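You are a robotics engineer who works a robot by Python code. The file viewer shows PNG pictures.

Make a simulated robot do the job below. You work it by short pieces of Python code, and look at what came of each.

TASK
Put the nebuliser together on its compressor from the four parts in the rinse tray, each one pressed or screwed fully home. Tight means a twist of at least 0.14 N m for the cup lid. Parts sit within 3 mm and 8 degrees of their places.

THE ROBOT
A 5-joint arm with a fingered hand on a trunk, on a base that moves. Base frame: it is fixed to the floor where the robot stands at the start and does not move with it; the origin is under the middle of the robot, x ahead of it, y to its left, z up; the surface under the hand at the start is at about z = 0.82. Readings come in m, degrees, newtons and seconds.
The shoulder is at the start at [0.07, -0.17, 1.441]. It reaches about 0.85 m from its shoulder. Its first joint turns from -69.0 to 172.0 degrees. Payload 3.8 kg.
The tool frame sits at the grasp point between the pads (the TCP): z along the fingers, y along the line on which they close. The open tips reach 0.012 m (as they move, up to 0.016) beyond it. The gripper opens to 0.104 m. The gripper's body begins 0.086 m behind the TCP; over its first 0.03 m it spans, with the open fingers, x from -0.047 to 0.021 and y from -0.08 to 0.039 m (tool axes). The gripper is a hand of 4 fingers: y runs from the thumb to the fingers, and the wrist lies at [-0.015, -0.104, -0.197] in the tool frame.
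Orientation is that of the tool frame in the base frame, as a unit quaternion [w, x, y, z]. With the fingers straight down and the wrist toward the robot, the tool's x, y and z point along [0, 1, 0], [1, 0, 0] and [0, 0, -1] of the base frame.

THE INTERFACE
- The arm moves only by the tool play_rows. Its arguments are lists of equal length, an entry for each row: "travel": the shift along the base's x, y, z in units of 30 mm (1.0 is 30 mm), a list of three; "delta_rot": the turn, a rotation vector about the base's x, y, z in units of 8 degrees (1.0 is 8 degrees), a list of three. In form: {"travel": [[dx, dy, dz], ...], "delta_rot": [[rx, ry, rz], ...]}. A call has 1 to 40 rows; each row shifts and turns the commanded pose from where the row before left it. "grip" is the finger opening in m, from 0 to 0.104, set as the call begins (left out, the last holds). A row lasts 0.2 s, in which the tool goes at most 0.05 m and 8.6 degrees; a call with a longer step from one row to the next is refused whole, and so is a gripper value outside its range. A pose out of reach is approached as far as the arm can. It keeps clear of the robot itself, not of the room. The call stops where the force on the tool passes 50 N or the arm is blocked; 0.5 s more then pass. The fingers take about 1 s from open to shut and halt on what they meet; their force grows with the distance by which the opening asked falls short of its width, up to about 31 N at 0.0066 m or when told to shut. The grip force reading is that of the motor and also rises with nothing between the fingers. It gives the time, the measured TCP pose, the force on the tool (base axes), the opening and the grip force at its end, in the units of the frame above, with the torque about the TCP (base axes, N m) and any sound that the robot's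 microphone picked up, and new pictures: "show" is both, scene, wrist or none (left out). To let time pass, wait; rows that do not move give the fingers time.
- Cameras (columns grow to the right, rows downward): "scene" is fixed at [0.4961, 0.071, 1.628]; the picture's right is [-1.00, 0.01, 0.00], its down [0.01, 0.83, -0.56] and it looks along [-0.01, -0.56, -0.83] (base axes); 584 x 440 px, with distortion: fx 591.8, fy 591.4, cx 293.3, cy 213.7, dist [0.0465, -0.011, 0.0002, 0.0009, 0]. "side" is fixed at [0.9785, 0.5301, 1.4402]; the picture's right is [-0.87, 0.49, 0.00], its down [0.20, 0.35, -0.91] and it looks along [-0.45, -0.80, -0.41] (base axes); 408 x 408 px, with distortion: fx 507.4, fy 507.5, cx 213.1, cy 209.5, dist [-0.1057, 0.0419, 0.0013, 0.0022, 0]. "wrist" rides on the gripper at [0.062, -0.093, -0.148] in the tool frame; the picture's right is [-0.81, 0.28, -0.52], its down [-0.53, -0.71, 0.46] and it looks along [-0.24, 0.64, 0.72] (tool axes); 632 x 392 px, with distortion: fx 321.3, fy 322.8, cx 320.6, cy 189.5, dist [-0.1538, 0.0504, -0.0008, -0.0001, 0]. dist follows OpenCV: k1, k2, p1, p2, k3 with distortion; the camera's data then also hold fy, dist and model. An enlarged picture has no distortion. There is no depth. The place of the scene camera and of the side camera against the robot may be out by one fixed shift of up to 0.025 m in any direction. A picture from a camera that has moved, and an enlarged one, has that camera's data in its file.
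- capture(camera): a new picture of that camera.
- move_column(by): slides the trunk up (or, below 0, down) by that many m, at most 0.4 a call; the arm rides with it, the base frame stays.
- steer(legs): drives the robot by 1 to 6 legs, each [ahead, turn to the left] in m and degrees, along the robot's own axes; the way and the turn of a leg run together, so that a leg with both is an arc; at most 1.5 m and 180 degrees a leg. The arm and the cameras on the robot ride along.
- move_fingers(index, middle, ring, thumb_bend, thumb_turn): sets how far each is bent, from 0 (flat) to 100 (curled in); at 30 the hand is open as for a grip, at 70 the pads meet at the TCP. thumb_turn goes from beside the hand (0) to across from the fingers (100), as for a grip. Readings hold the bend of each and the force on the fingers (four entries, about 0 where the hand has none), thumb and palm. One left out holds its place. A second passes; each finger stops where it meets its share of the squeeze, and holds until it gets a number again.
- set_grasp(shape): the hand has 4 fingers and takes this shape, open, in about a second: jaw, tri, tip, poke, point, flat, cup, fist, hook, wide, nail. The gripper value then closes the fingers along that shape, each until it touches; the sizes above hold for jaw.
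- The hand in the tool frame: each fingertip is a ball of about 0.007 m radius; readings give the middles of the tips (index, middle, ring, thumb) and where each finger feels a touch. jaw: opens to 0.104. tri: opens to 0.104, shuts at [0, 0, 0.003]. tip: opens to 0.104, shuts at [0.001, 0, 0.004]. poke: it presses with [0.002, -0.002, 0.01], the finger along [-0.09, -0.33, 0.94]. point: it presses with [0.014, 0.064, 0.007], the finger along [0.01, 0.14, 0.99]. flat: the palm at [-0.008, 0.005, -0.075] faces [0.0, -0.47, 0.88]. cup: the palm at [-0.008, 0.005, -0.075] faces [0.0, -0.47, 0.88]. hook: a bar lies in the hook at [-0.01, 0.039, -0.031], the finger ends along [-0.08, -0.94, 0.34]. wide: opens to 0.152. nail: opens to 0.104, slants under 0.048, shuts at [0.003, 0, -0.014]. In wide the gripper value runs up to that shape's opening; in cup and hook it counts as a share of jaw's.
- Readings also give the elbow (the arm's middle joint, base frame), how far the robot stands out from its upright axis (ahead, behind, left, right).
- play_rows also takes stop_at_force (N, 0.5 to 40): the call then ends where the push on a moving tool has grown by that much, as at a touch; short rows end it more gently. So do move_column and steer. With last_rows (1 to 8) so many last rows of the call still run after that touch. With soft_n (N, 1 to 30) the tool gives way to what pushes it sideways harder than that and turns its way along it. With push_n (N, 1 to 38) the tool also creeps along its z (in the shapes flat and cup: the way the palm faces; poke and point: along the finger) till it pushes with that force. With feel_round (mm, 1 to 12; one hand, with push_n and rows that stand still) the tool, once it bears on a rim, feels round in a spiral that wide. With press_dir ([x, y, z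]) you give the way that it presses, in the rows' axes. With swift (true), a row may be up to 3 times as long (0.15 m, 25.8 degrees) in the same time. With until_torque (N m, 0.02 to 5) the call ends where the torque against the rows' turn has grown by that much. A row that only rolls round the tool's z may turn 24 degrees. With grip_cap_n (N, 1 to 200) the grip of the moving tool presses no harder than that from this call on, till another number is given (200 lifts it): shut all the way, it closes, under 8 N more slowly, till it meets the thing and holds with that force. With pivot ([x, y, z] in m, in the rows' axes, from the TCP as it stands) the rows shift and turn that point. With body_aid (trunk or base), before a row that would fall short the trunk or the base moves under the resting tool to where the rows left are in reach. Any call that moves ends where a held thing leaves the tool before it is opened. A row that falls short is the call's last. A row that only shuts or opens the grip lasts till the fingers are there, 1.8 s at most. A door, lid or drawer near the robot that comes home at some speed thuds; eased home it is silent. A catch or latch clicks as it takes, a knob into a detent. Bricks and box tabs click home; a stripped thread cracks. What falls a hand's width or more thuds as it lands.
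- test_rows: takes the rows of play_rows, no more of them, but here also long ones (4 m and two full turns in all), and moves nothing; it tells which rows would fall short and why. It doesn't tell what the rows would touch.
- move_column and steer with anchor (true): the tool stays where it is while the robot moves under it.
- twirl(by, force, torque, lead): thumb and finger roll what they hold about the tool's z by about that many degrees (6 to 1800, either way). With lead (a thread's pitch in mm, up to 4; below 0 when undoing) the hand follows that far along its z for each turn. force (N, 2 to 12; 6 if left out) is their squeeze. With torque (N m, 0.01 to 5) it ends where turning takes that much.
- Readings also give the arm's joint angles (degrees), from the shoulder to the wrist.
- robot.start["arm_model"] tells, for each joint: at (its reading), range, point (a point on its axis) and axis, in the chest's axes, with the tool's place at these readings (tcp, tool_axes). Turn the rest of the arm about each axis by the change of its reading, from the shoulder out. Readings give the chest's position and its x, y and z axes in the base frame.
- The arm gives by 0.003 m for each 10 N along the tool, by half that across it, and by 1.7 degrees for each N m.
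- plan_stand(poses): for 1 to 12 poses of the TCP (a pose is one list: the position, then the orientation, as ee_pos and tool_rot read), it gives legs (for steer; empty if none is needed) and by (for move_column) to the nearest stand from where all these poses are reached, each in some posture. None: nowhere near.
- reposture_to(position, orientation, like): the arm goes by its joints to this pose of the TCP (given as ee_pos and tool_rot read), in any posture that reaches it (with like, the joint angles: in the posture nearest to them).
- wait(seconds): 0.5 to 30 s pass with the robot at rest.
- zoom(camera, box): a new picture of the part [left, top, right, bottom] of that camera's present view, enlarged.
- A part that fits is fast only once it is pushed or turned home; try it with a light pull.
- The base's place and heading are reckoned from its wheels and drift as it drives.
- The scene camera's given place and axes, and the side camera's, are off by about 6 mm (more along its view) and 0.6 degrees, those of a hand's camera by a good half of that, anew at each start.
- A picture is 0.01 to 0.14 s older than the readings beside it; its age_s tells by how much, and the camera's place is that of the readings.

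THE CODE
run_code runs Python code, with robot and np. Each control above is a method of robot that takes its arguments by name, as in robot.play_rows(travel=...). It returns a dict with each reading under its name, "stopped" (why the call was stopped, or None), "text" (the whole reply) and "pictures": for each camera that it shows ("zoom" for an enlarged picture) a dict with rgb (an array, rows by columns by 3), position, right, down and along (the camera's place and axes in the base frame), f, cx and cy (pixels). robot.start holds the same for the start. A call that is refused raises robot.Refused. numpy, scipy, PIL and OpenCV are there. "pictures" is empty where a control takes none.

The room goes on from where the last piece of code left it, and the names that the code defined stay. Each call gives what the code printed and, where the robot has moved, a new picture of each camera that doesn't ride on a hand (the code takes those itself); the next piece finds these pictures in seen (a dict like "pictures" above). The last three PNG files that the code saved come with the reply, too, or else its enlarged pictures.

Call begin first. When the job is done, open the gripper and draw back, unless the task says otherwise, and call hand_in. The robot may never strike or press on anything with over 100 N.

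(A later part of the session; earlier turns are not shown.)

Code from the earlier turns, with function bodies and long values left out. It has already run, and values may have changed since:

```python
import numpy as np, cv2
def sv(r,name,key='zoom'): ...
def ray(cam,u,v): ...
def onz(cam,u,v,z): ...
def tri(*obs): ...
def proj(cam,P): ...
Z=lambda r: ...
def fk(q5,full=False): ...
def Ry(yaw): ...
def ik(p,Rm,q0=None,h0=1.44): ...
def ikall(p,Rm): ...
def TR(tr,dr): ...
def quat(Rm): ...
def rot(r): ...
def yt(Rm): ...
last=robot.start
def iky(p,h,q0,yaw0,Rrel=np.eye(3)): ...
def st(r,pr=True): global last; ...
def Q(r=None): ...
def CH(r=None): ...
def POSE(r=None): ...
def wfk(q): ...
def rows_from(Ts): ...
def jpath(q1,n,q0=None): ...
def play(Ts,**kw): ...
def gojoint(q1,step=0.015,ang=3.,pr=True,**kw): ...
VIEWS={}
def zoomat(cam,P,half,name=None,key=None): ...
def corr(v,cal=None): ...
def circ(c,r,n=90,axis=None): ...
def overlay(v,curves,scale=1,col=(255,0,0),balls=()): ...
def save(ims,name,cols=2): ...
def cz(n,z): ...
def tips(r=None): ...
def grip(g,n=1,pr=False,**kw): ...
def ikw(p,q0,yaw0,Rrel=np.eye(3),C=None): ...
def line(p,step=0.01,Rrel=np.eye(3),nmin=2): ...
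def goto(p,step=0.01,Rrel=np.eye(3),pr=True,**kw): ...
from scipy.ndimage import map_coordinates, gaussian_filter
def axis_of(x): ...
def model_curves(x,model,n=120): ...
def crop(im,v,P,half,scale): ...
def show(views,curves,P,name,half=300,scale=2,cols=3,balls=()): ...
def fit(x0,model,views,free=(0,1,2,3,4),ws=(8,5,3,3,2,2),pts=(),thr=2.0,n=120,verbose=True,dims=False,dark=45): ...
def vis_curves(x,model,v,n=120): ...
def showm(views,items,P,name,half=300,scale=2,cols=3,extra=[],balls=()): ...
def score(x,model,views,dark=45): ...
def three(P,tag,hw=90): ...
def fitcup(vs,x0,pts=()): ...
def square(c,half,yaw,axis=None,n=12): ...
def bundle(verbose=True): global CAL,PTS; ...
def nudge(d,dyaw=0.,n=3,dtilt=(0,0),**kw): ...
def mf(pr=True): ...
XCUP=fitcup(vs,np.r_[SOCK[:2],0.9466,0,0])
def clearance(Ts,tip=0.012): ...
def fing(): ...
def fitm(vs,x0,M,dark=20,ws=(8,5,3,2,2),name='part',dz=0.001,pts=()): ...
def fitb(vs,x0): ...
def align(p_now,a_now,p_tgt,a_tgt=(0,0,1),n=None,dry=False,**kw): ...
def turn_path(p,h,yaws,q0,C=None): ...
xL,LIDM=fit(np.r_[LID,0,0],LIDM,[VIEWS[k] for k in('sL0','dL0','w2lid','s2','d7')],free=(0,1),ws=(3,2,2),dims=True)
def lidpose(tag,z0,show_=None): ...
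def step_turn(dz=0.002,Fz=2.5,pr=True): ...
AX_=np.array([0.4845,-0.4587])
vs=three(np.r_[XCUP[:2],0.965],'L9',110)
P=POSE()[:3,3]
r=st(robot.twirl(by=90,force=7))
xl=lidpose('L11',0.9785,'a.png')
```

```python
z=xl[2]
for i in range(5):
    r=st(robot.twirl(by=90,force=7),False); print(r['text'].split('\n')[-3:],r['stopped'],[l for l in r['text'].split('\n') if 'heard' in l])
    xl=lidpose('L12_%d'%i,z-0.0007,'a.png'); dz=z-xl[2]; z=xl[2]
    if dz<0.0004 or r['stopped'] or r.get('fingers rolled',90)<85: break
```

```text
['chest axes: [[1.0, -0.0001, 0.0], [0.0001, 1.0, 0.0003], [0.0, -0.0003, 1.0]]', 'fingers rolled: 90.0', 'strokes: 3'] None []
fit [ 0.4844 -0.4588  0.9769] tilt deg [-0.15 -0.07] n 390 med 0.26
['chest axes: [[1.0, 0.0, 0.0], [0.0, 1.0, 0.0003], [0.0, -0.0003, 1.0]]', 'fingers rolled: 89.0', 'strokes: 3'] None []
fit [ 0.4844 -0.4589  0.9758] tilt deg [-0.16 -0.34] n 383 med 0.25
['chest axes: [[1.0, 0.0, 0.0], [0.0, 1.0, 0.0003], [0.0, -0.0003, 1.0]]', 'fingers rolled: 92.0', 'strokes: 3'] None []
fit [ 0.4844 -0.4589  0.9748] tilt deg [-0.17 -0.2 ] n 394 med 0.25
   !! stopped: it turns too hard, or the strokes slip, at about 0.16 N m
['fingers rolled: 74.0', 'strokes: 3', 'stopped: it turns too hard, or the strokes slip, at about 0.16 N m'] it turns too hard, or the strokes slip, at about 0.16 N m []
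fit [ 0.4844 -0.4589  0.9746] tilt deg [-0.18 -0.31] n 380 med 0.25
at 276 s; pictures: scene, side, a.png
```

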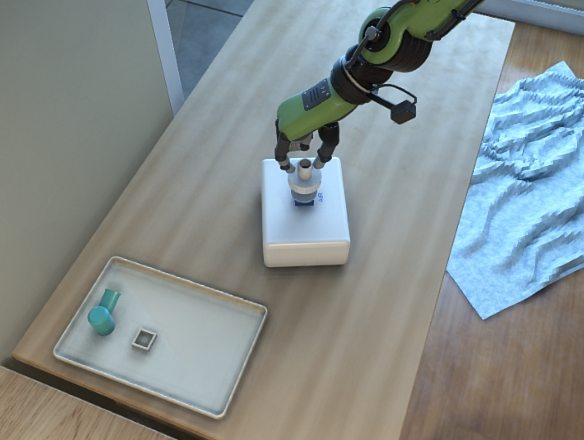

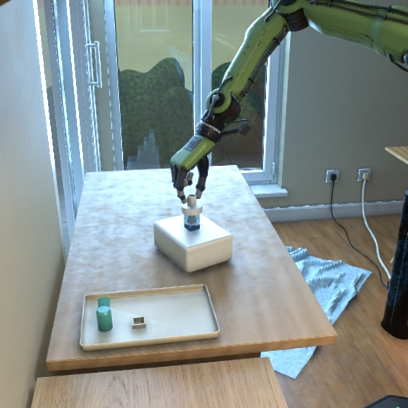

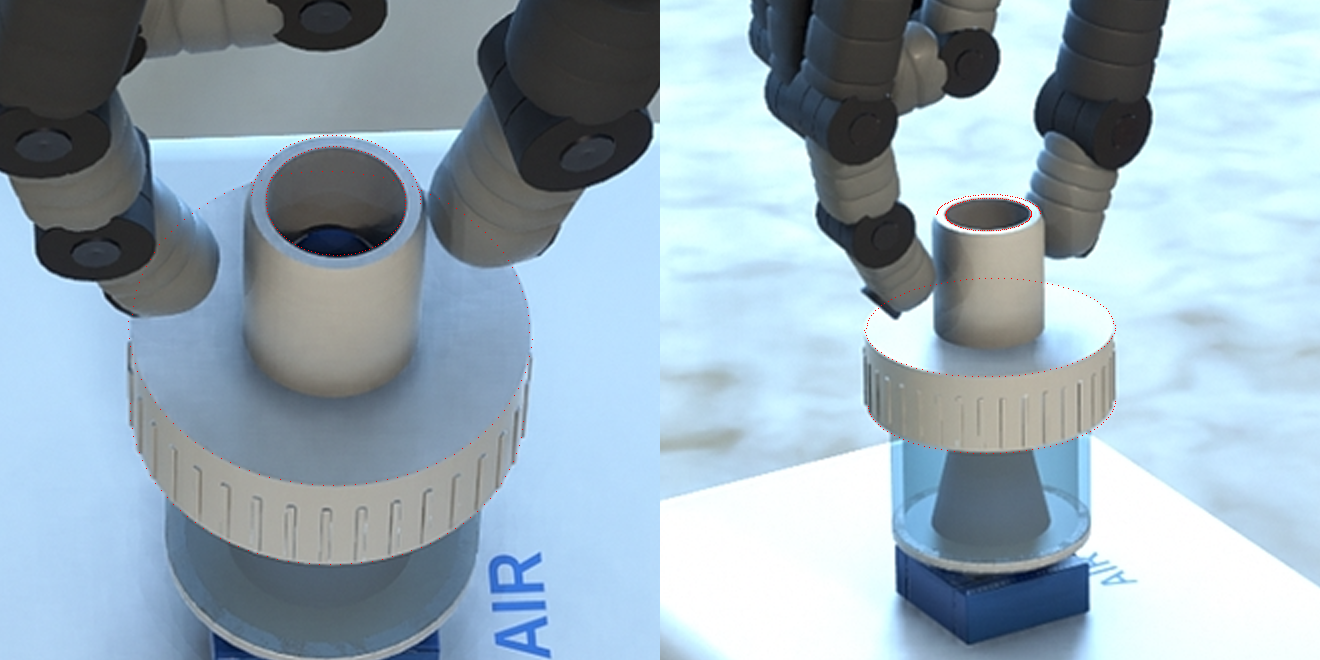

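```python
grip(0.04)
st(robot.move_column(by=0.045))
st(robot.set_grasp(shape='tri'),False); grip(0.062)
goto(np.r_[AX_+[0.0005,0.0015],POSE()[2,3]+0.008],step=0.002)
st(robot.move_column(by=float(0.9472-POSE()[2,3]),stop_at_force=3)); mf()
def mt(n=8):
    Ts=[];Fs=[]
    for i in range(n):
        r=st(robot.wait(seconds=0.5),False); Ts.append(r['wrist_torque']); Fs.append(r['mean force'])
    T=np.mean(Ts,0);F=np.mean(Fs,0); d=POSE()[:3,3]-np.r_[AX_,0.943]
    Ta=T+np.cross(d,F); return Ta[2],F,np.std(np.array(Ts)[:,2])/np.sqrt(n)
T0z,F0,s=mt(10); print('free',T0z,F0,s)
vs=three(np.r_[XCUP[:2],0.95],'L13',110)
showm(vs,[(xl,LIDM)],np.r_[XCUP[:2],0.95],'a.png',320,1.5,3,balls=[(p,0.007) for p in tips()[[0,1,3]]])
print(tips())
```

```text
t 277.8 p [ 0.4838 -0.46    1.0146] yaw,tilt (7.4, 0.2) F [-0.1, 0.2, 1.0] T [-0.01, 0.01, -0.01] w 0.0388 ff 0.1 q [-51.4, 115.3, 93.7, 1.1, 109.4] h 1.3658 stop None
t 281.9 p [ 0.4876 -0.4564  1.0234] yaw,tilt (11.3, 0.2) F [0.2, 0.2, -0.3] T [-0.02, -0.01, 0.01] w 0.061 ff 0.0 q [-50.4, 115.3, 92.8, 4.5, 106.4] h 1.3658 stop None
t 287.1 p [ 0.4858 -0.4579  0.9476] yaw,tilt (11.3, 0.2) F [-0.9, 0.3, 0.1] T [-0.01, -0.03, 0.01] w 0.061 ff 0.1 q [-50.5, 115.3, 92.7, 4.4, 106.3] h 1.2918 stop None
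   meanF [-0.1, 0.22, -0.14] T [-0.02, -0.03, 0.02] p [ 0.4857 -0.4578  0.9475] yt (11.3, 0.2) h 1.2918 w 0.061
free -0.006852799999999995 [-0.046  0.092  0.053] 0.0034785054261852167
[[ 0.5212 -0.4418  0.943 ]
 [ 0.5229 -0.4585  0.9435]
 [ 0.4849 -0.4836  1.0025]
 [ 0.4468 -0.4658  0.9449]]
at 293 s; pictures: scene, side, a.png
```

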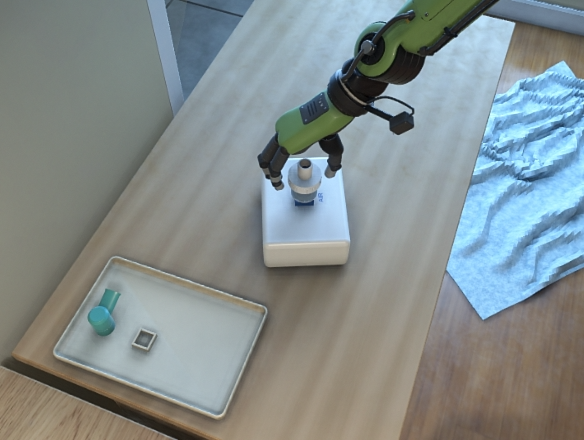

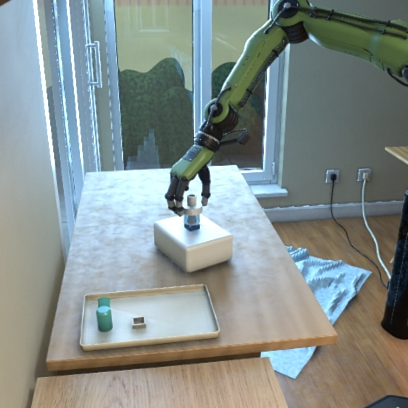

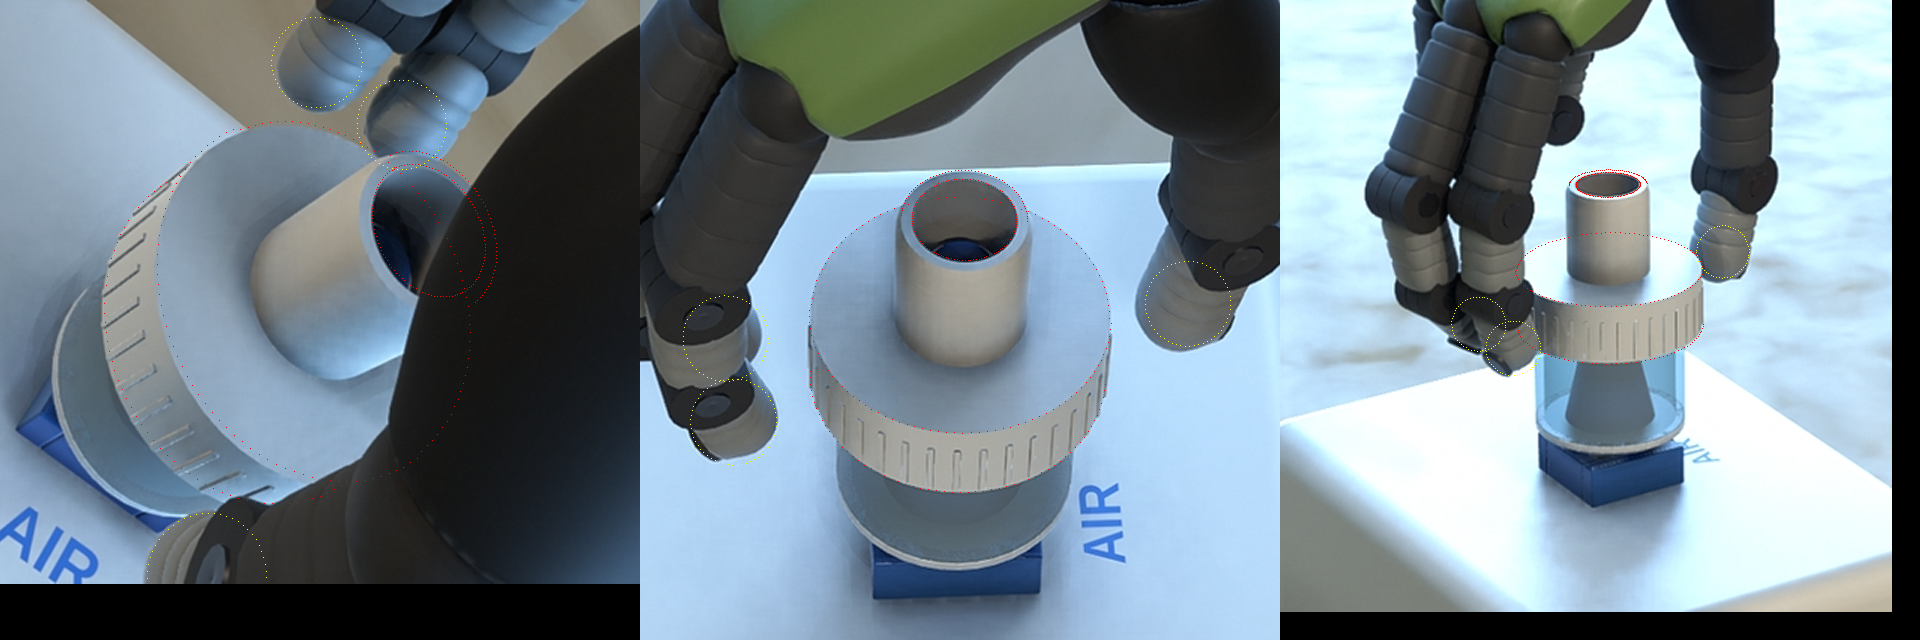

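```python
def rib(N=36):
    v=zoomat('scene',np.r_[XCUP[:2],0.95],49); c=corr(v); g=v['rgb'].astype(float).mean(2)
    a=np.radians(np.arange(60,130,0.2)); s=0
    for z in np.arange(0.937,0.945,0.001):
        uv=proj(c,np.c_[AX_[0]+0.0247*np.cos(a),AX_[1]+0.0247*np.sin(a),0*a+z]); s=s+map_coordinates(g,[uv[:,1],uv[:,0]],order=1)
    s=s-gaussian_filter(s,25); w=np.hanning(len(a))
    return round(float(-np.degrees(np.angle((s*w*np.exp(-1j*N*a)).sum()))/N),2)
print('rib',rib())
grip(0.0,grip_cap_n=6); grip(0.0,n=3,pr=True,grip_cap_n=20); fing()
print(mt(6),'rib',rib())
step_turn.F=1.0
for i in range(14):
    F,Tz=step_turn(dz=0.0012,Fz=1.0,pr=False)
    Tz,F,s=mt(5); print(yt(rot(last)),'Tz %.3f +- %.3f'%(Tz,s),F,'rib',rib(),last['finger forces'])
    if Tz>0.19 or np.abs(F).max()>10: break
a=zoomat('scene',np.r_[XCUP[:2],0.93],70,'a.png')
```

```text
rib 3.18
t 295.1 p [ 0.4858 -0.4579  0.9472] yaw,tilt (11.2, 0.3) F [0.7, -1.5, 0.2] T [-0.06, 0.03, 0.0] w 0.0384 ff 19.4 q [-50.6, 115.3, 92.8, 4.3, 106.4] h 1.2918 stop None
    ['bend: [55.0, 56.0, 100.0, 55.0, 100.0]', 'finger forces: [10.4, 10.0, 0.0, 0.0, 20.4, 0.0]', 'fingertips: [[0.0088, 0.0266, 0.0038], [-0.0088, 0.0258, 0.0049], [-0.0254, -0.0061, -0.064], [0.0, -0.0302, 0.0032]]', 'touch: [[0.0077, 0.0216, 0.0036], [-0.0082, 0.0217, 0.0043], -, [0.0, -0.026, 0.0028]]']
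(np.float64(-0.0008358333333333828), array([ 0.4767, -1.6317,  0.1917]), np.float64(0.009836628449792098)) rib 3.25
(10.7, 0.2) Tz 0.121 +- 0.009 [-1.452  0.164  0.144] rib 3.05 [10.2, 8.5, 0.0, 0.1, 20.5, 0.1]
(9.8, 0.3) Tz 0.159 +- 0.012 [-2.124 -1.548  2.824] rib 2.5 [10.1, 10.1, 0.0, 0.0, 21.5, 0.0]
(8.8, 0.4) Tz 0.178 +- 0.008 [-1.364 -2.186  2.228] rib 1.16 [10.2, 9.1, 0.1, 0.0, 20.6, 0.1]
(8.0, 0.4) Tz 0.175 +- 0.009 [-0.532  0.1    1.284] rib 0.92 [9.7, 8.8, 0.0, 0.0, 19.5, 0.0]
(6.8, 0.2) Tz 0.200 +- 0.004 [ 0.766 -0.154  0.246] rib 0.26 [10.6, 9.3, 0.0, 0.0, 19.5, 0.0]
at 319 s; pictures: scene, side, a.png
```

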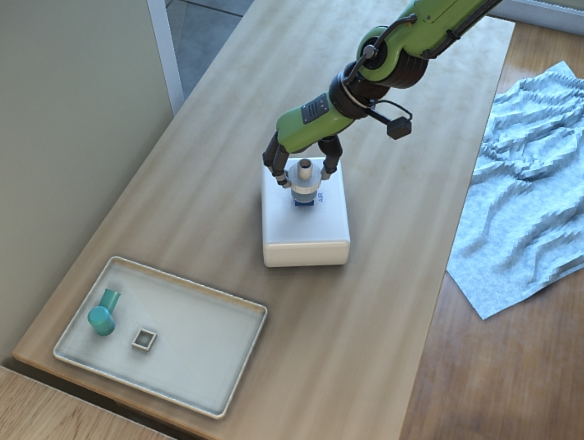

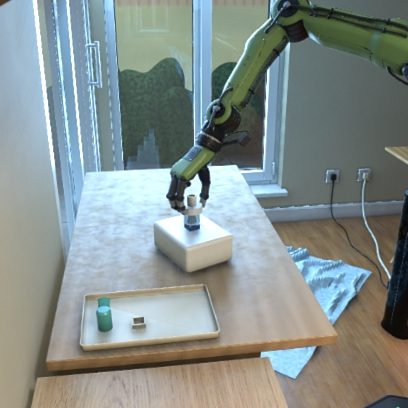

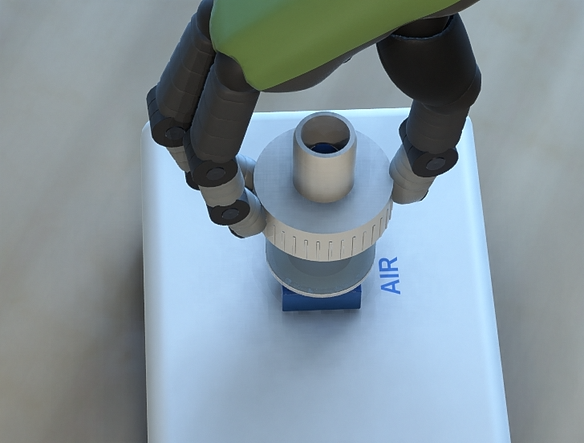

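```python
F,Tz=step_turn(dz=0.001,Fz=1.0,pr=False)
print(mt(12),'rib',rib())
grip(0.062,pr=True,grip_cap_n=200); print('rib free',rib())
st(robot.move_column(by=0.175))
z4b=robot.zoom(camera='scene',box=[240,150,370,275]); 
now=robot.capture(camera='scene')['pictures']['scene']['rgb']; old=robot.start['pictures']['scene']['rgb']
f=lambda im: cv2.resize(im[145:280,245:365],None,fx=5,fy=5,interpolation=cv2.INTER_CUBIC)
save([f(old),f(now),np.clip(np.abs(f(old).astype(int)-f(now))*3,0,255).astype(np.uint8)],'a.png',3)
xl=lidpose('L14',0.9746,'b.png'); print('rib',rib())
```

```text
(np.float64(0.1592770833333333), array([-0.5167, -1.3125,  1.1608]), np.float64(0.0049241938614544)) rib -0.06
t 328.4 p [ 0.4854 -0.4564  0.9475] yaw,tilt (5.7, 0.3) F [0.1, 0.0, 0.6] T [-0.02, 0.0, -0.01] w 0.0614 ff 0.1 q [-51.3, 115.6, 94.5, -0.6, 111.1] h 1.2965 stop None
rib free 0.12
t 331.0 p [ 0.486  -0.4577  1.1218] yaw,tilt (5.7, 0.3) F [0.5, 0.1, -0.7] T [0.01, 0.01, -0.01] w 0.0614 ff 0.0 q [-51.3, 115.6, 94.5, -0.6, 111.1] h 1.4711 stop None
fit [ 0.4845 -0.4587  0.9746] tilt deg [-0.13  0.04] n 387 med 0.25
rib 0.13
at 331 s; pictures: scene, side, a.png, b.png
```

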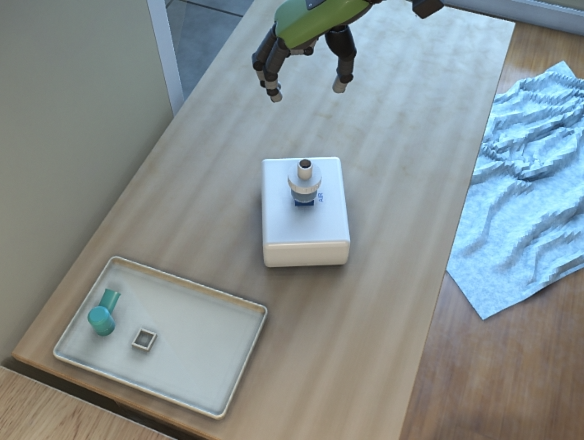

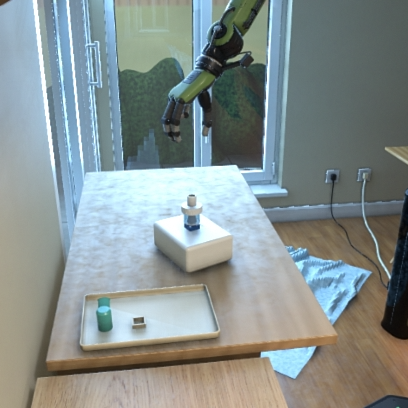

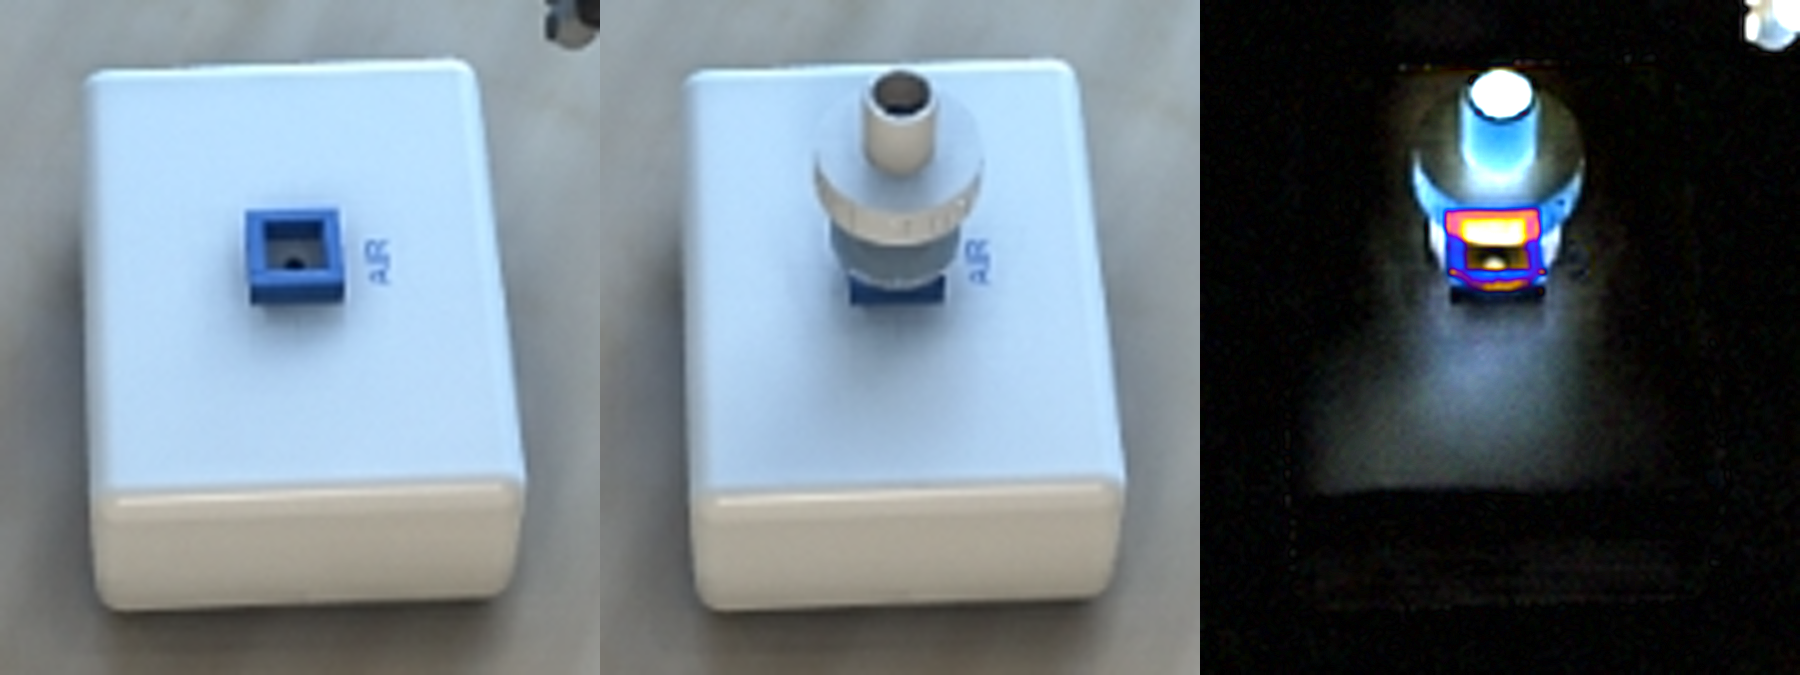

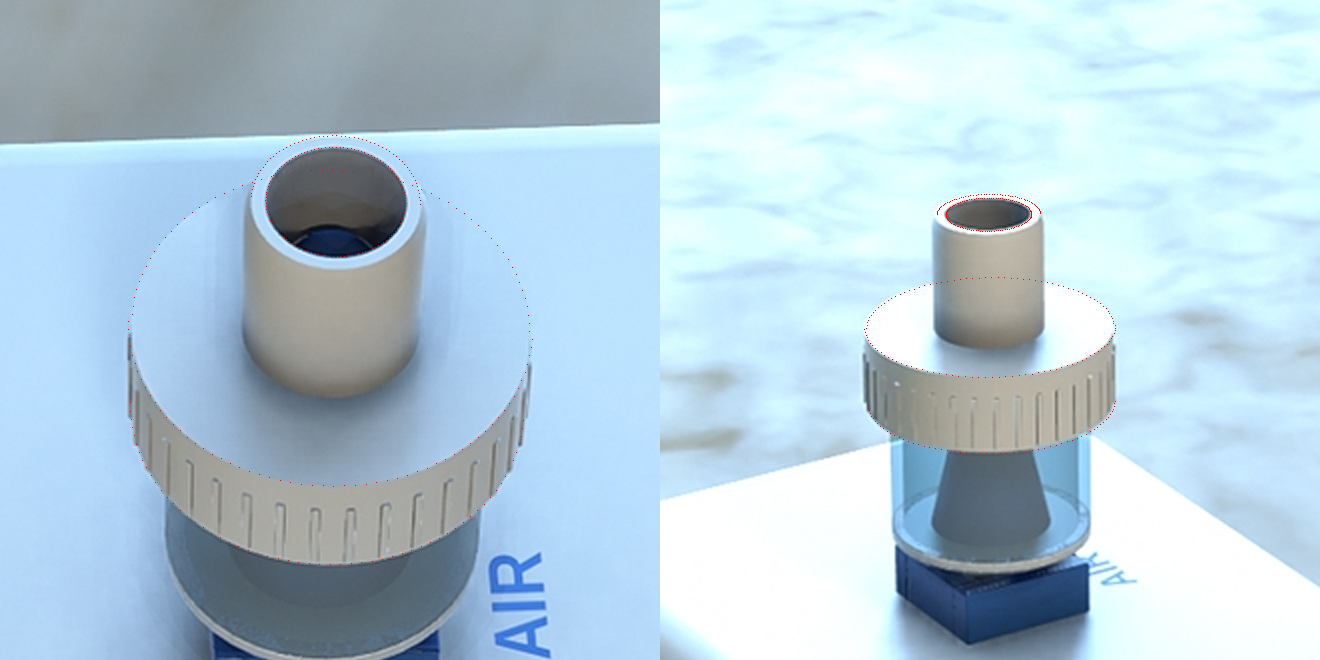

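```python
goto(np.r_[AX_+[0.0008,0.0015],POSE()[2,3]+0.008],step=0.002)
st(robot.move_column(by=float(0.995-POSE()[2,3])))
P=POSE()[:3,3]; print(P[:2]-AX_); assert np.linalg.norm(P[:2]-AX_)<0.004
st(robot.move_column(by=float(0.9472-POSE()[2,3]),stop_at_force=3)); mf()
grip(0.0,grip_cap_n=6); grip(0.0,n=3,pr=True,grip_cap_n=22); fing()
step_turn.F=1.0
for i in range(14):
    F,Tz0=step_turn(dz=0.0012,Fz=1.0,pr=False)
    Tz,F,s=mt(6); print(yt(rot(last)),'Tz early %.3f late %.3f +- %.3f'%(Tz0,Tz,s),F,'rib',rib())
    if Tz>0.225 or Tz0>0.29 or np.abs(F).max()>10: break
a=zoomat('scene',np.r_[XCUP[:2],0.93],70,'a.png')
```

```text
t 332.7 p [ 0.4872 -0.4562  1.1306] yaw,tilt (13.1, 0.1) F [0.0, 0.0, -0.1] T [-0.02, 0.0, 0.02] w 0.0614 ff 0.1 q [-50.2, 115.1, 92.2, 6.2, 104.9] h 1.4715 stop None
t 334.6 p [ 0.4869 -0.4575  0.9938] yaw,tilt (13.1, 0.1) F [-0.5, 0.7, 0.7] T [0.0, -0.01, -0.02] w 0.0614 ff 0.0 q [-50.2, 115.3, 92.2, 6.2, 105.1] h 1.3343 stop None
[0.0024 0.0012]
t 337.9 p [ 0.4875 -0.4559  0.9492] yaw,tilt (13.1, 0.1) F [0.0, 0.6, -1.2] T [-0.02, 0.04, -0.04] w 0.0614 ff 0.1 q [-50.2, 115.3, 92.3, 6.1, 105.1] h 1.2913 stop None
   meanF [-0.02, 0.15, 0.58] T [-0.02, 0.03, 0.0] p [ 0.4875 -0.4558  0.9492] yt (12.9, 0.1) h 1.2913 w 0.0614
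t 340.9 p [ 0.4871 -0.4558  0.9488] yaw,tilt (13.1, 0.3) F [-1.2, -0.1, -0.1] T [0.0, 0.02, 0.04] w 0.0376 ff 22.0 q [-50.3, 115.2, 92.3, 6.1, 105.0] h 1.2913 stop None
    ['bend: [56.0, 56.0, 100.0, 55.0, 100.0]', 'finger forces: [10.5, 10.2, 0.0, 0.0, 21.5, 0.0]', 'fingertips: [[0.0081, 0.0255, 0.0042], [-0.0094, 0.0258, 0.0044], [-0.0255, -0.0054, -0.0648], [0.0003, -0.0301, 0.0034]]', 'touch: [[0.0084, 0.0216, 0.0034], [-0.008, 0.0214, 0.0041], -, [-0.0005, -0.0252, 0.0029]]']
(12.3, 0.2) Tz early 0.060 late 0.069 +- 0.006 [-0.975   0.0867  1.5883] rib -0.14
(11.4, 0.2) Tz early 0.107 late 0.207 +- 0.012 [-0.2367 -0.3117  1.2033] rib -0.65
(10.2, 0.2) Tz early 0.223 late 0.162 +- 0.010 [-1.5    -0.29    2.4633] rib -1.9
(9.4, 0.3) Tz early 0.157 late 0.202 +- 0.011 [-0.405   0.2283  1.08  ] rib -2.09
(8.3, 0.4) Tz early 0.210 late 0.217 +- 0.010 [-0.445   0.3367  1.4133] rib -3.26
(7.3, 0.1) Tz early 0.203 late 0.213 +- 0.004 [-0.24    0.1833  1.49  ] rib -4.17
(6.6, 0.3) Tz early 0.243 late 0.219 +- 0.007 [-1.075   0.5083  1.6283] rib -4.78
(5.6, 0.3) Tz early 0.213 late 0.241 +- 0.006 [-0.29   0.015  1.675] rib 4.36
at 378 s; pictures: scene, side, a.png
```

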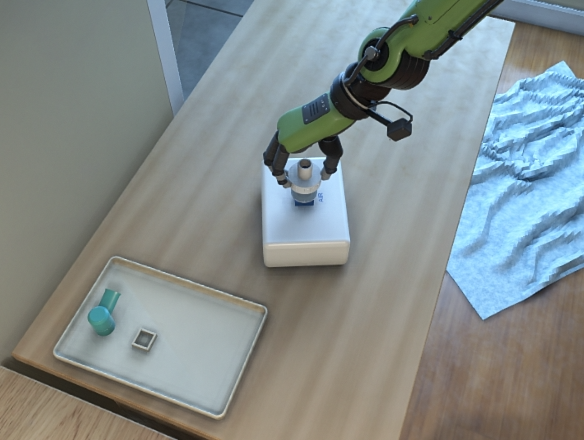

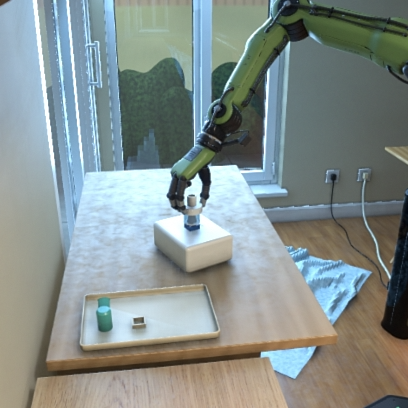

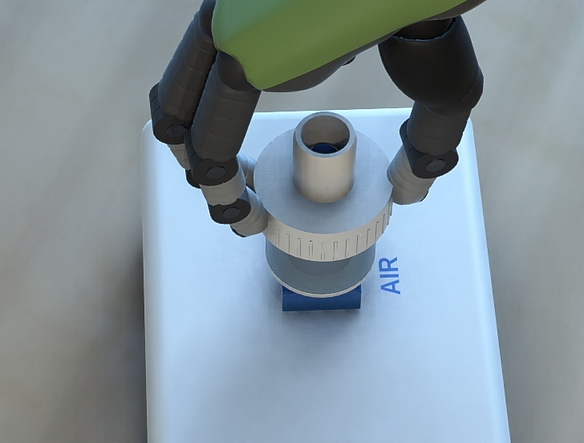

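```python
grip(0.062,pr=True,grip_cap_n=200); RIB=rib(); print('rib free',RIB)
st(robot.move_column(by=0.175))
XLID=lidpose('L15',0.9746); print('rib',rib())
xw,e=ikw(np.array([0.65,-0.24,1.15]),np.array([30,8,85,-80,10.]),-12); print(xw,e)
cl=clearance(jpath(xw[:5],40)); print(cl); assert cl[1]>1.01
gojoint(xw[:5],grip=0.046)
MO=PTS['mouth'].copy()
goto(np.r_[MO[:2],1.15])
st(robot.move_column(by=-0.245))
MOM=[[0,0.0103,0,'e'],[-0.004,0.0145,-1,'e'],[-0.0425,0.0143,1,'e']]
vs=three(np.r_[MO[:2],0.855],'M0',110)
xM,MOM=fit(np.r_[MO,0,0],MOM,[VIEWS[k] for k in('dM0','w2mouth','s1','d6')],free=(0,1),ws=(4,3,2,2),dims=True,dark=20); print(MOM)
showm(vs,[(xM,MOM)],np.r_[MO[:2],0.86],'a.png',320,1.7,3,balls=[(p,0.007) for p in tips()[[0,1,3]]])
```

```text
t 379.5 p [ 0.4848 -0.4582  0.9481] yaw,tilt (5.1, 0.2) F [0.0, 0.4, -0.5] T [0.02, 0.0, 0.0] w 0.0621 ff 0.1 q [-51.4, 115.4, 94.8, -1.4, 111.4] h 1.2983 stop None
rib free 4.68
t 382.1 p [ 0.4857 -0.4573  1.1224] yaw,tilt (4.9, 0.2) F [-0.1, 0.4, -0.2] T [-0.02, -0.04, 0.0] w 0.0623 ff 0.1 q [-51.5, 115.6, 95.0, -1.9, 111.6] h 1.4732 stop None
fit [ 0.4845 -0.4587  0.9746] tilt deg [-0.15  0.05] n 389 med 0.26
rib 4.7
[ 35.9132   8.7927  86.7488 -86.5724  11.8375 -14.6846] 1.4311556042779278e-09
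[1.054 1.054]
t 391.0 p [ 0.6476 -0.2411  1.1499] yaw,tilt (-14.7, 0.2) F [0.1, -0.8, 0.1] T [0.0, -0.01, 0.0] w 0.0461 ff 0.0 q [35.7, 8.9, 87.1, -86.7, 11.8] h 1.4739 stop None
t 394.2 p [ 0.7747 -0.2689  1.1497] yaw,tilt (-13.0, 0.3) F [-0.6, -1.1, 0.5] T [0.0, 0.02, 0.0] w 0.0461 ff 0.1 q [65.1, 8.7, 28.1, -56.7, 6.4] h 1.4739 stop None
t 397.6 p [ 0.7729 -0.2685  0.9056] yaw,tilt (-13.1, 0.3) F [0.8, 0.2, 0.2] T [0.01, 0.0, -0.01] w 0.0461 ff 0.1 q [65.2, 8.7, 27.7, -56.4, 6.5] h 1.2315 stop None
fit [ 0.7716 -0.2721  0.8684] tilt deg [0. 0.] n 831 med 0.27
[[1e-05, 0.01061, 0, 'e'], [-0.00362, 0.01396, -1, 'e'], [-0.04227, 0.01469, 1, 'e']]
at 398 s; pictures: scene, side, a.png
```

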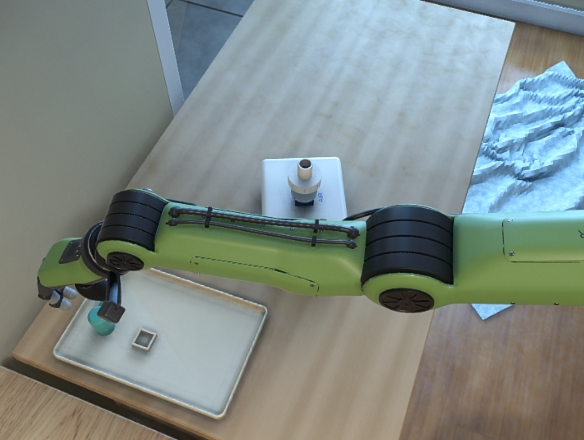

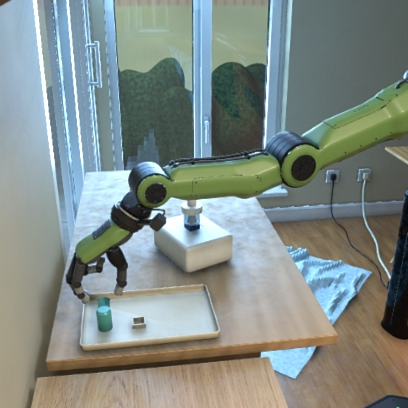

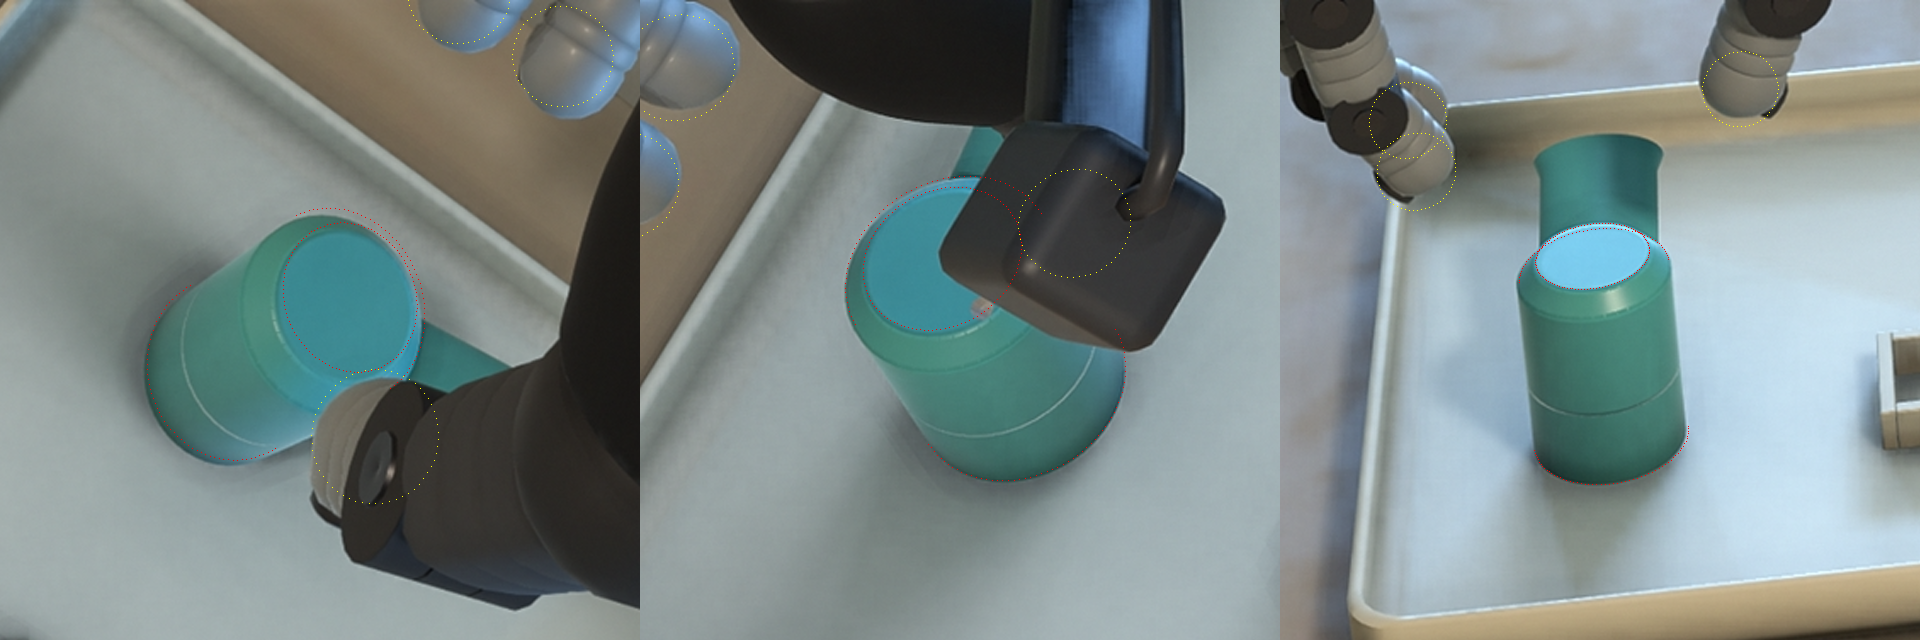

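```python
goto([xM[0],xM[1]+0.0006,0.9056])
st(robot.move_column(by=float(0.859-POSE()[2,3]),stop_at_force=3)); mf()
P=POSE()[:3,3]; print(P-xM[:3])
vs=three(np.r_[MO[:2],0.855],'M1',110)
showm(vs,[(xM,MOM)],np.r_[MO[:2],0.855],'a.png',320,1.7,3,balls=[(p,0.007) for p in tips()[[0,1,3]]])
```

```text
t 398.2 p [ 0.7728 -0.2724  0.9061] yaw,tilt (-13.1, 0.3) F [-0.8, 1.4, -0.2] T [0.01, -0.02, 0.01] w 0.0461 ff 0.0 q [64.7, 8.9, 28.5, -56.7, 6.4] h 1.2314 stop None
t 401.8 p [ 0.7726 -0.2723  0.8573] yaw,tilt (-13.1, 0.3) F [-0.6, -0.7, 0.9] T [-0.02, 0.0, -0.02] w 0.0461 ff 0.0 q [64.8, 8.9, 28.4, -56.7, 6.4] h 1.1829 stop None
   meanF [-0.1, -0.3, -0.17] T [-0.01, 0.01, 0.03] p [ 0.7724 -0.272   0.8571] yt (-13.1, 0.3) h 1.1829 w 0.0461
[ 0.0008  0.0001 -0.0113]
at 402 s; pictures: scene, side, a.png
```

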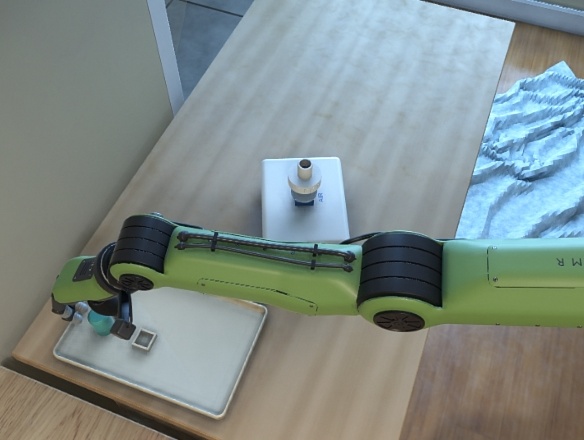

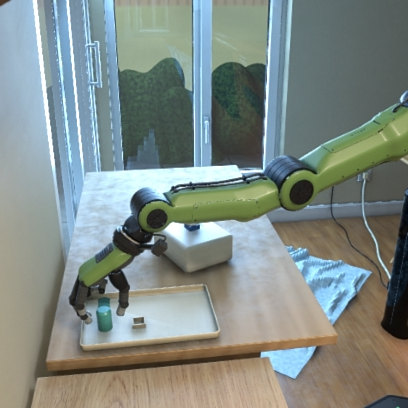

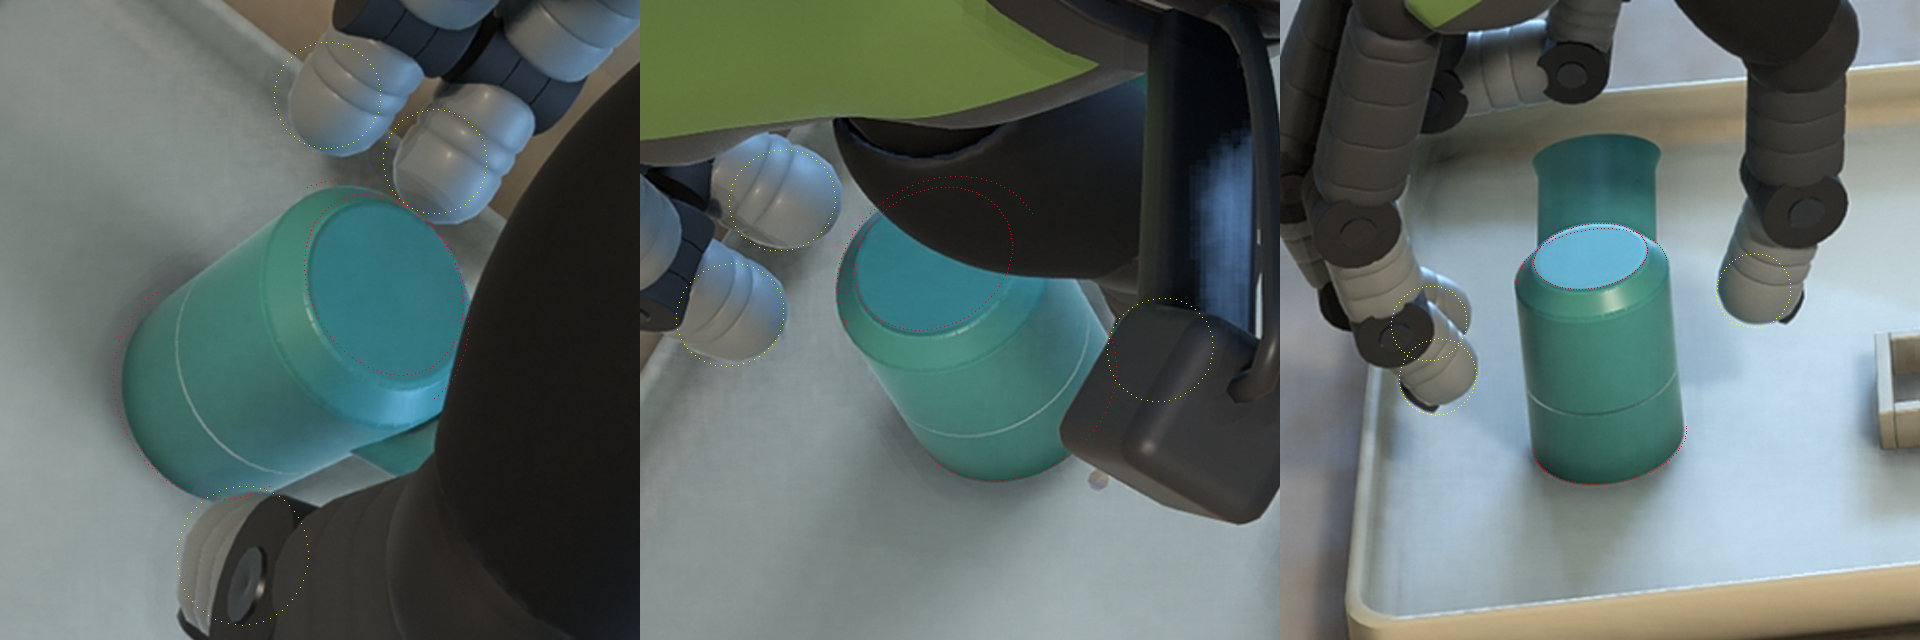

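```python
M2=MOM+[[-0.0288,0.0147,1,'r']]
xM,MOM=fit(xM,M2,[VIEWS[k] for k in('sM1','sM0','s1','d6','dM0')],free=(0,1),ws=(5,3,2,2),dims=True,dark=20); print(MOM)
grip(0.0,grip_cap_n=6,pr=True); grip(0.0,n=3,pr=True,grip_cap_n=20); fing()
st(robot.move_column(by=0.04,stop_at_force=6)); fing()
P=POSE()[:3,3]
vs=three(P+[0,0,-0.005],'M2',110)
xm=fitm([vs[0],vs[2]],np.r_[P+[0,0,0.0113],0,0],MOM,name='mouth')
showm(vs,[(xm,MOM)],P+[0,0,-0.005],'a.png',320,1.7,3)
```

```text
fit [ 0.7716 -0.2719  0.8684] tilt deg [0. 0.] n 1153 med 0.31
[[0.00012, 0.01061, 0, 'e'], [-0.00181, 0.01293, -1, 'e'], [-0.04219, 0.01473, 1, 'e'], [-0.02635, 0.01456, 1, 'r']]
t 403.9 p [ 0.7723 -0.272   0.8569] yaw,tilt (-13.1, 0.3) F [0.7, 0.2, 0.0] T [0.0, 0.01, 0.01] w 0.0252 ff 3.4 q [64.8, 8.9, 28.4, -56.7, 6.4] h 1.1829 stop None
t 405.7 p [ 0.7729 -0.2714  0.8578] yaw,tilt (-13.1, 0.2) F [0.6, 0.9, 0.3] T [-0.03, -0.01, 0.0] w 0.02 ff 20.5 q [64.3, 8.9, 29.5, -57.4, 6.5] h 1.1829 stop None
    ['bend: [64.0, 64.0, 100.0, 60.0, 100.0]', 'finger forces: [9.3, 10.7, 0.0, 0.0, 18.9, 0.0]', 'fingertips: [[0.0091, 0.0162, 0.0041], [-0.0095, 0.0157, 0.0037], [-0.0248, -0.0053, -0.0649], [-0.0004, -0.0203, 0.0025]]', 'touch: [[0.0062, 0.0123, 0.0044], [-0.0075, 0.0115, 0.0041], -, [0.0003, -0.0151, 0.0029]]']
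t 408.9 p [ 0.7707 -0.2715  0.8963] yaw,tilt (-13.3, 0.2) F [0.1, 0.2, -0.3] T [0.01, 0.02, -0.02] w 0.0194 ff 20.2 q [64.3, 9.0, 30.2, -58.0, 6.4] h 1.2191 stop None
    ['bend: [64.0, 64.0, 100.0, 60.0, 100.0]', 'finger forces: [8.7, 10.4, 0.0, 0.1, 18.6, 0.0]', 'fingertips: [[0.0094, 0.0155, 0.0035], [-0.0095, 0.0157, 0.0037], [-0.0248, -0.0053, -0.0649], [-0.0004, -0.0203, 0.0025]]', 'touch: [[0.0076, 0.0122, 0.0038], [-0.0079, 0.0111, 0.0039], -, [-0.0008, -0.0145, 0.0024]]']
mouth [ 0.768  -0.2718  0.9089] [-2.7  1.6] [2604, 3066]
at 409 s; pictures: scene, side, a.png
```

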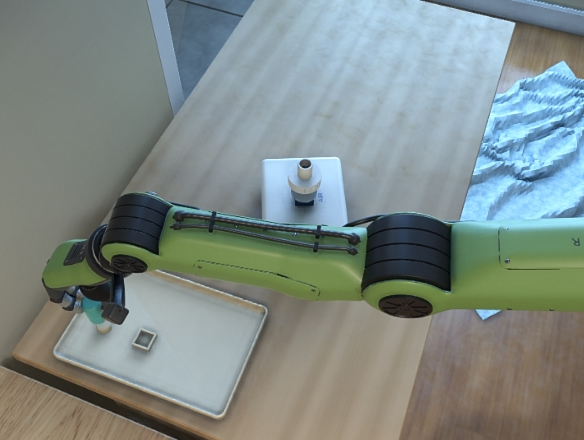

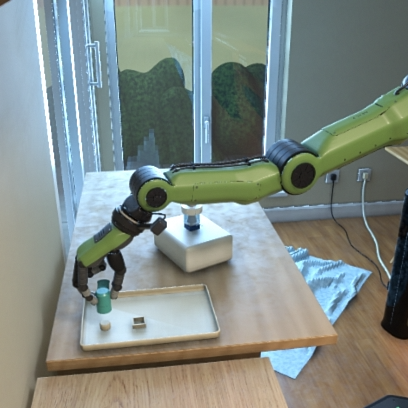

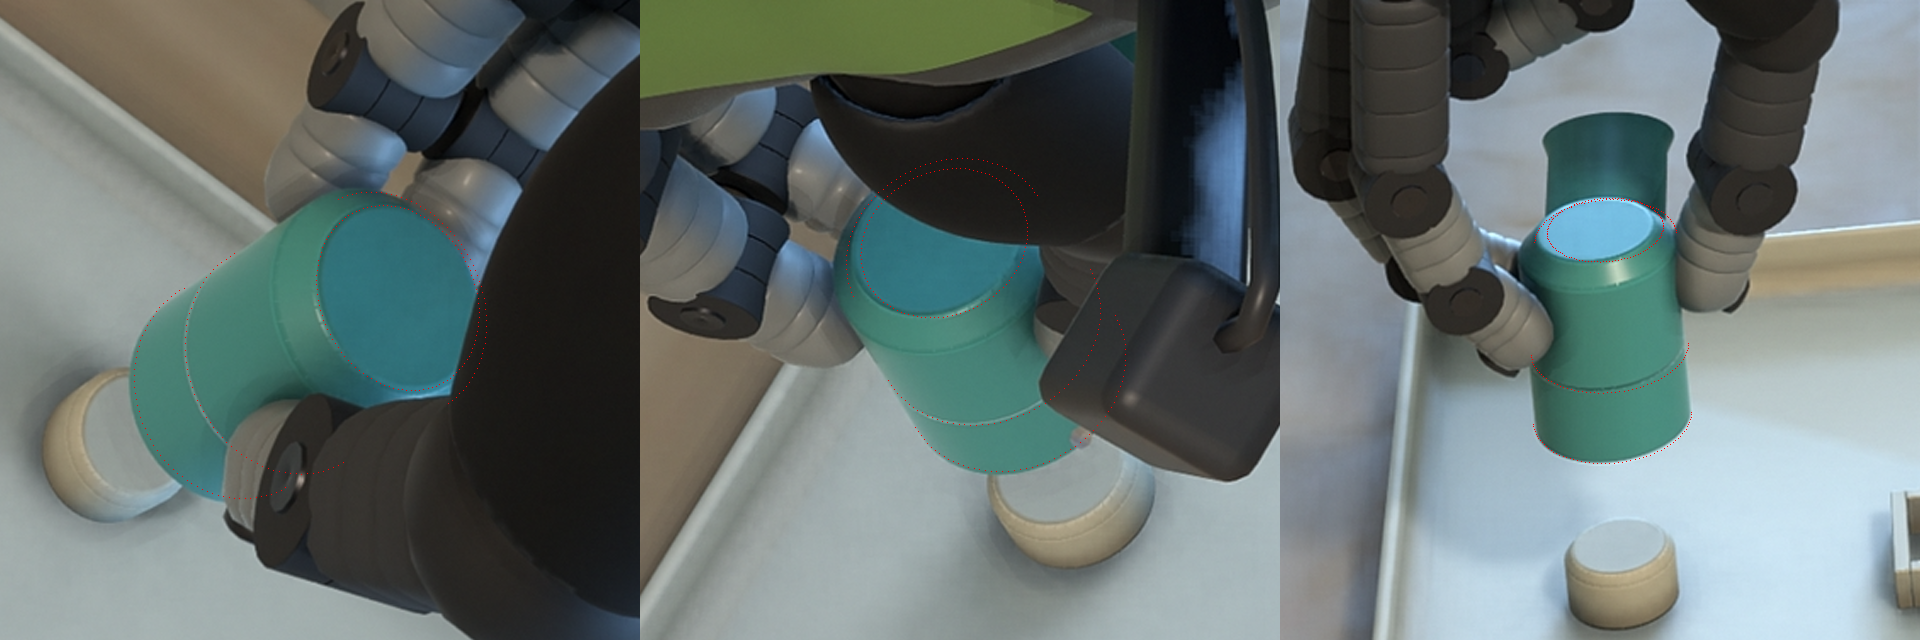

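```python
st(robot.move_column(by=0.25))
goto([0.65,-0.24,1.15]); 
xs,e=ik(np.r_[XCUP[:2],0.95],Ry(12),np.array([-53,113,92,5,103.]),1.3)
cl=clearance(jpath(xs[:5],40),0.035); print(cl); assert cl[1]>1.01
gojoint(xs[:5]); fing()
st(robot.move_column(by=float(1.025-POSE()[2,3])))
P=POSE()[:3,3]
vs=three(np.r_[XCUP[:2],1.005],'M3',110)
MOM[1]=[-0.004,0.0145,-1,'e']
x0=np.r_[P+[-0.002,-0.002,0.0125],np.radians([-2.7,0.5])]
xm=fitm(vs[1:],x0,MOM,name='mouth'); xm2=fitm(vs[:2],xm,MOM,name='mouth')
print('bottom',xm[:3]-axis_of(xm)*0.0422,xm2[:3]-axis_of(xm2)*0.0422,XLID)
showm(vs,[(xm,MOM),(XLID,LIDM[:2])],np.r_[XCUP[:2],1.003],'a.png',320,1.6,3)
```

```text
t 412.8 p [ 0.7727 -0.2728  1.1471] yaw,tilt (-13.2, 0.2) F [-0.8, 0.1, -0.4] T [0.01, -0.01, 0.02] w 0.019 ff 19.8 q [64.4, 9.0, 29.8, -57.7, 6.4] h 1.4706 stop None
t 415.8 p [ 0.6498 -0.2411  1.1496] yaw,tilt (-14.4, 0.3) F [0.1, -0.1, 0.7] T [-0.04, 0.03, -0.02] w 0.0191 ff 19.5 q [36.0, 8.8, 87.0, -86.8, 11.5] h 1.471 stop None
[1.051 1.053]
t 424.5 p [ 0.4829 -0.4592  1.1285] yaw,tilt (12.0, 0.3) F [-0.3, -0.1, 0.4] T [-0.03, -0.04, 0.02] w 0.0183 ff 19.9 q [-50.5, 114.7, 92.3, 5.7, 105.5] h 1.4722 stop None
    ['bend: [63.0, 64.0, 100.0, 60.0, 100.0]', 'finger forces: [7.3, 12.5, 0.1, 0.0, 18.5, 0.1]', 'fingertips: [[0.0094, 0.0155, 0.0035], [-0.007, 0.0149, 0.0024], [-0.0248, -0.0053, -0.0649], [-0.0004, -0.0203, 0.0025]]', 'touch: [[0.0068, 0.011, 0.0045], [-0.007, 0.0117, 0.0039], -, [-0.0004, -0.0151, 0.0028]]']
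t 426.2 p [ 0.4838 -0.4579  1.0245] yaw,tilt (12.0, 0.3) F [0.3, -0.5, -0.7] T [-0.01, 0.0, 0.01] w 0.0183 ff 20.1 q [-50.4, 114.6, 92.3, 5.8, 105.4] h 1.3687 stop None
mouth [ 0.4819 -0.4589  1.0347] [0.2 1.1] [3863, 2491]
mouth [ 0.4819 -0.4591  1.0345] [0.  1.2] [3289, 3884]
bottom [ 0.4818 -0.4597  0.9925] [ 0.4819 -0.4599  0.9923] [ 0.4845 -0.4587  0.9746 -0.0027  0.001 ]
at 426 s; pictures: scene, side, a.png
```

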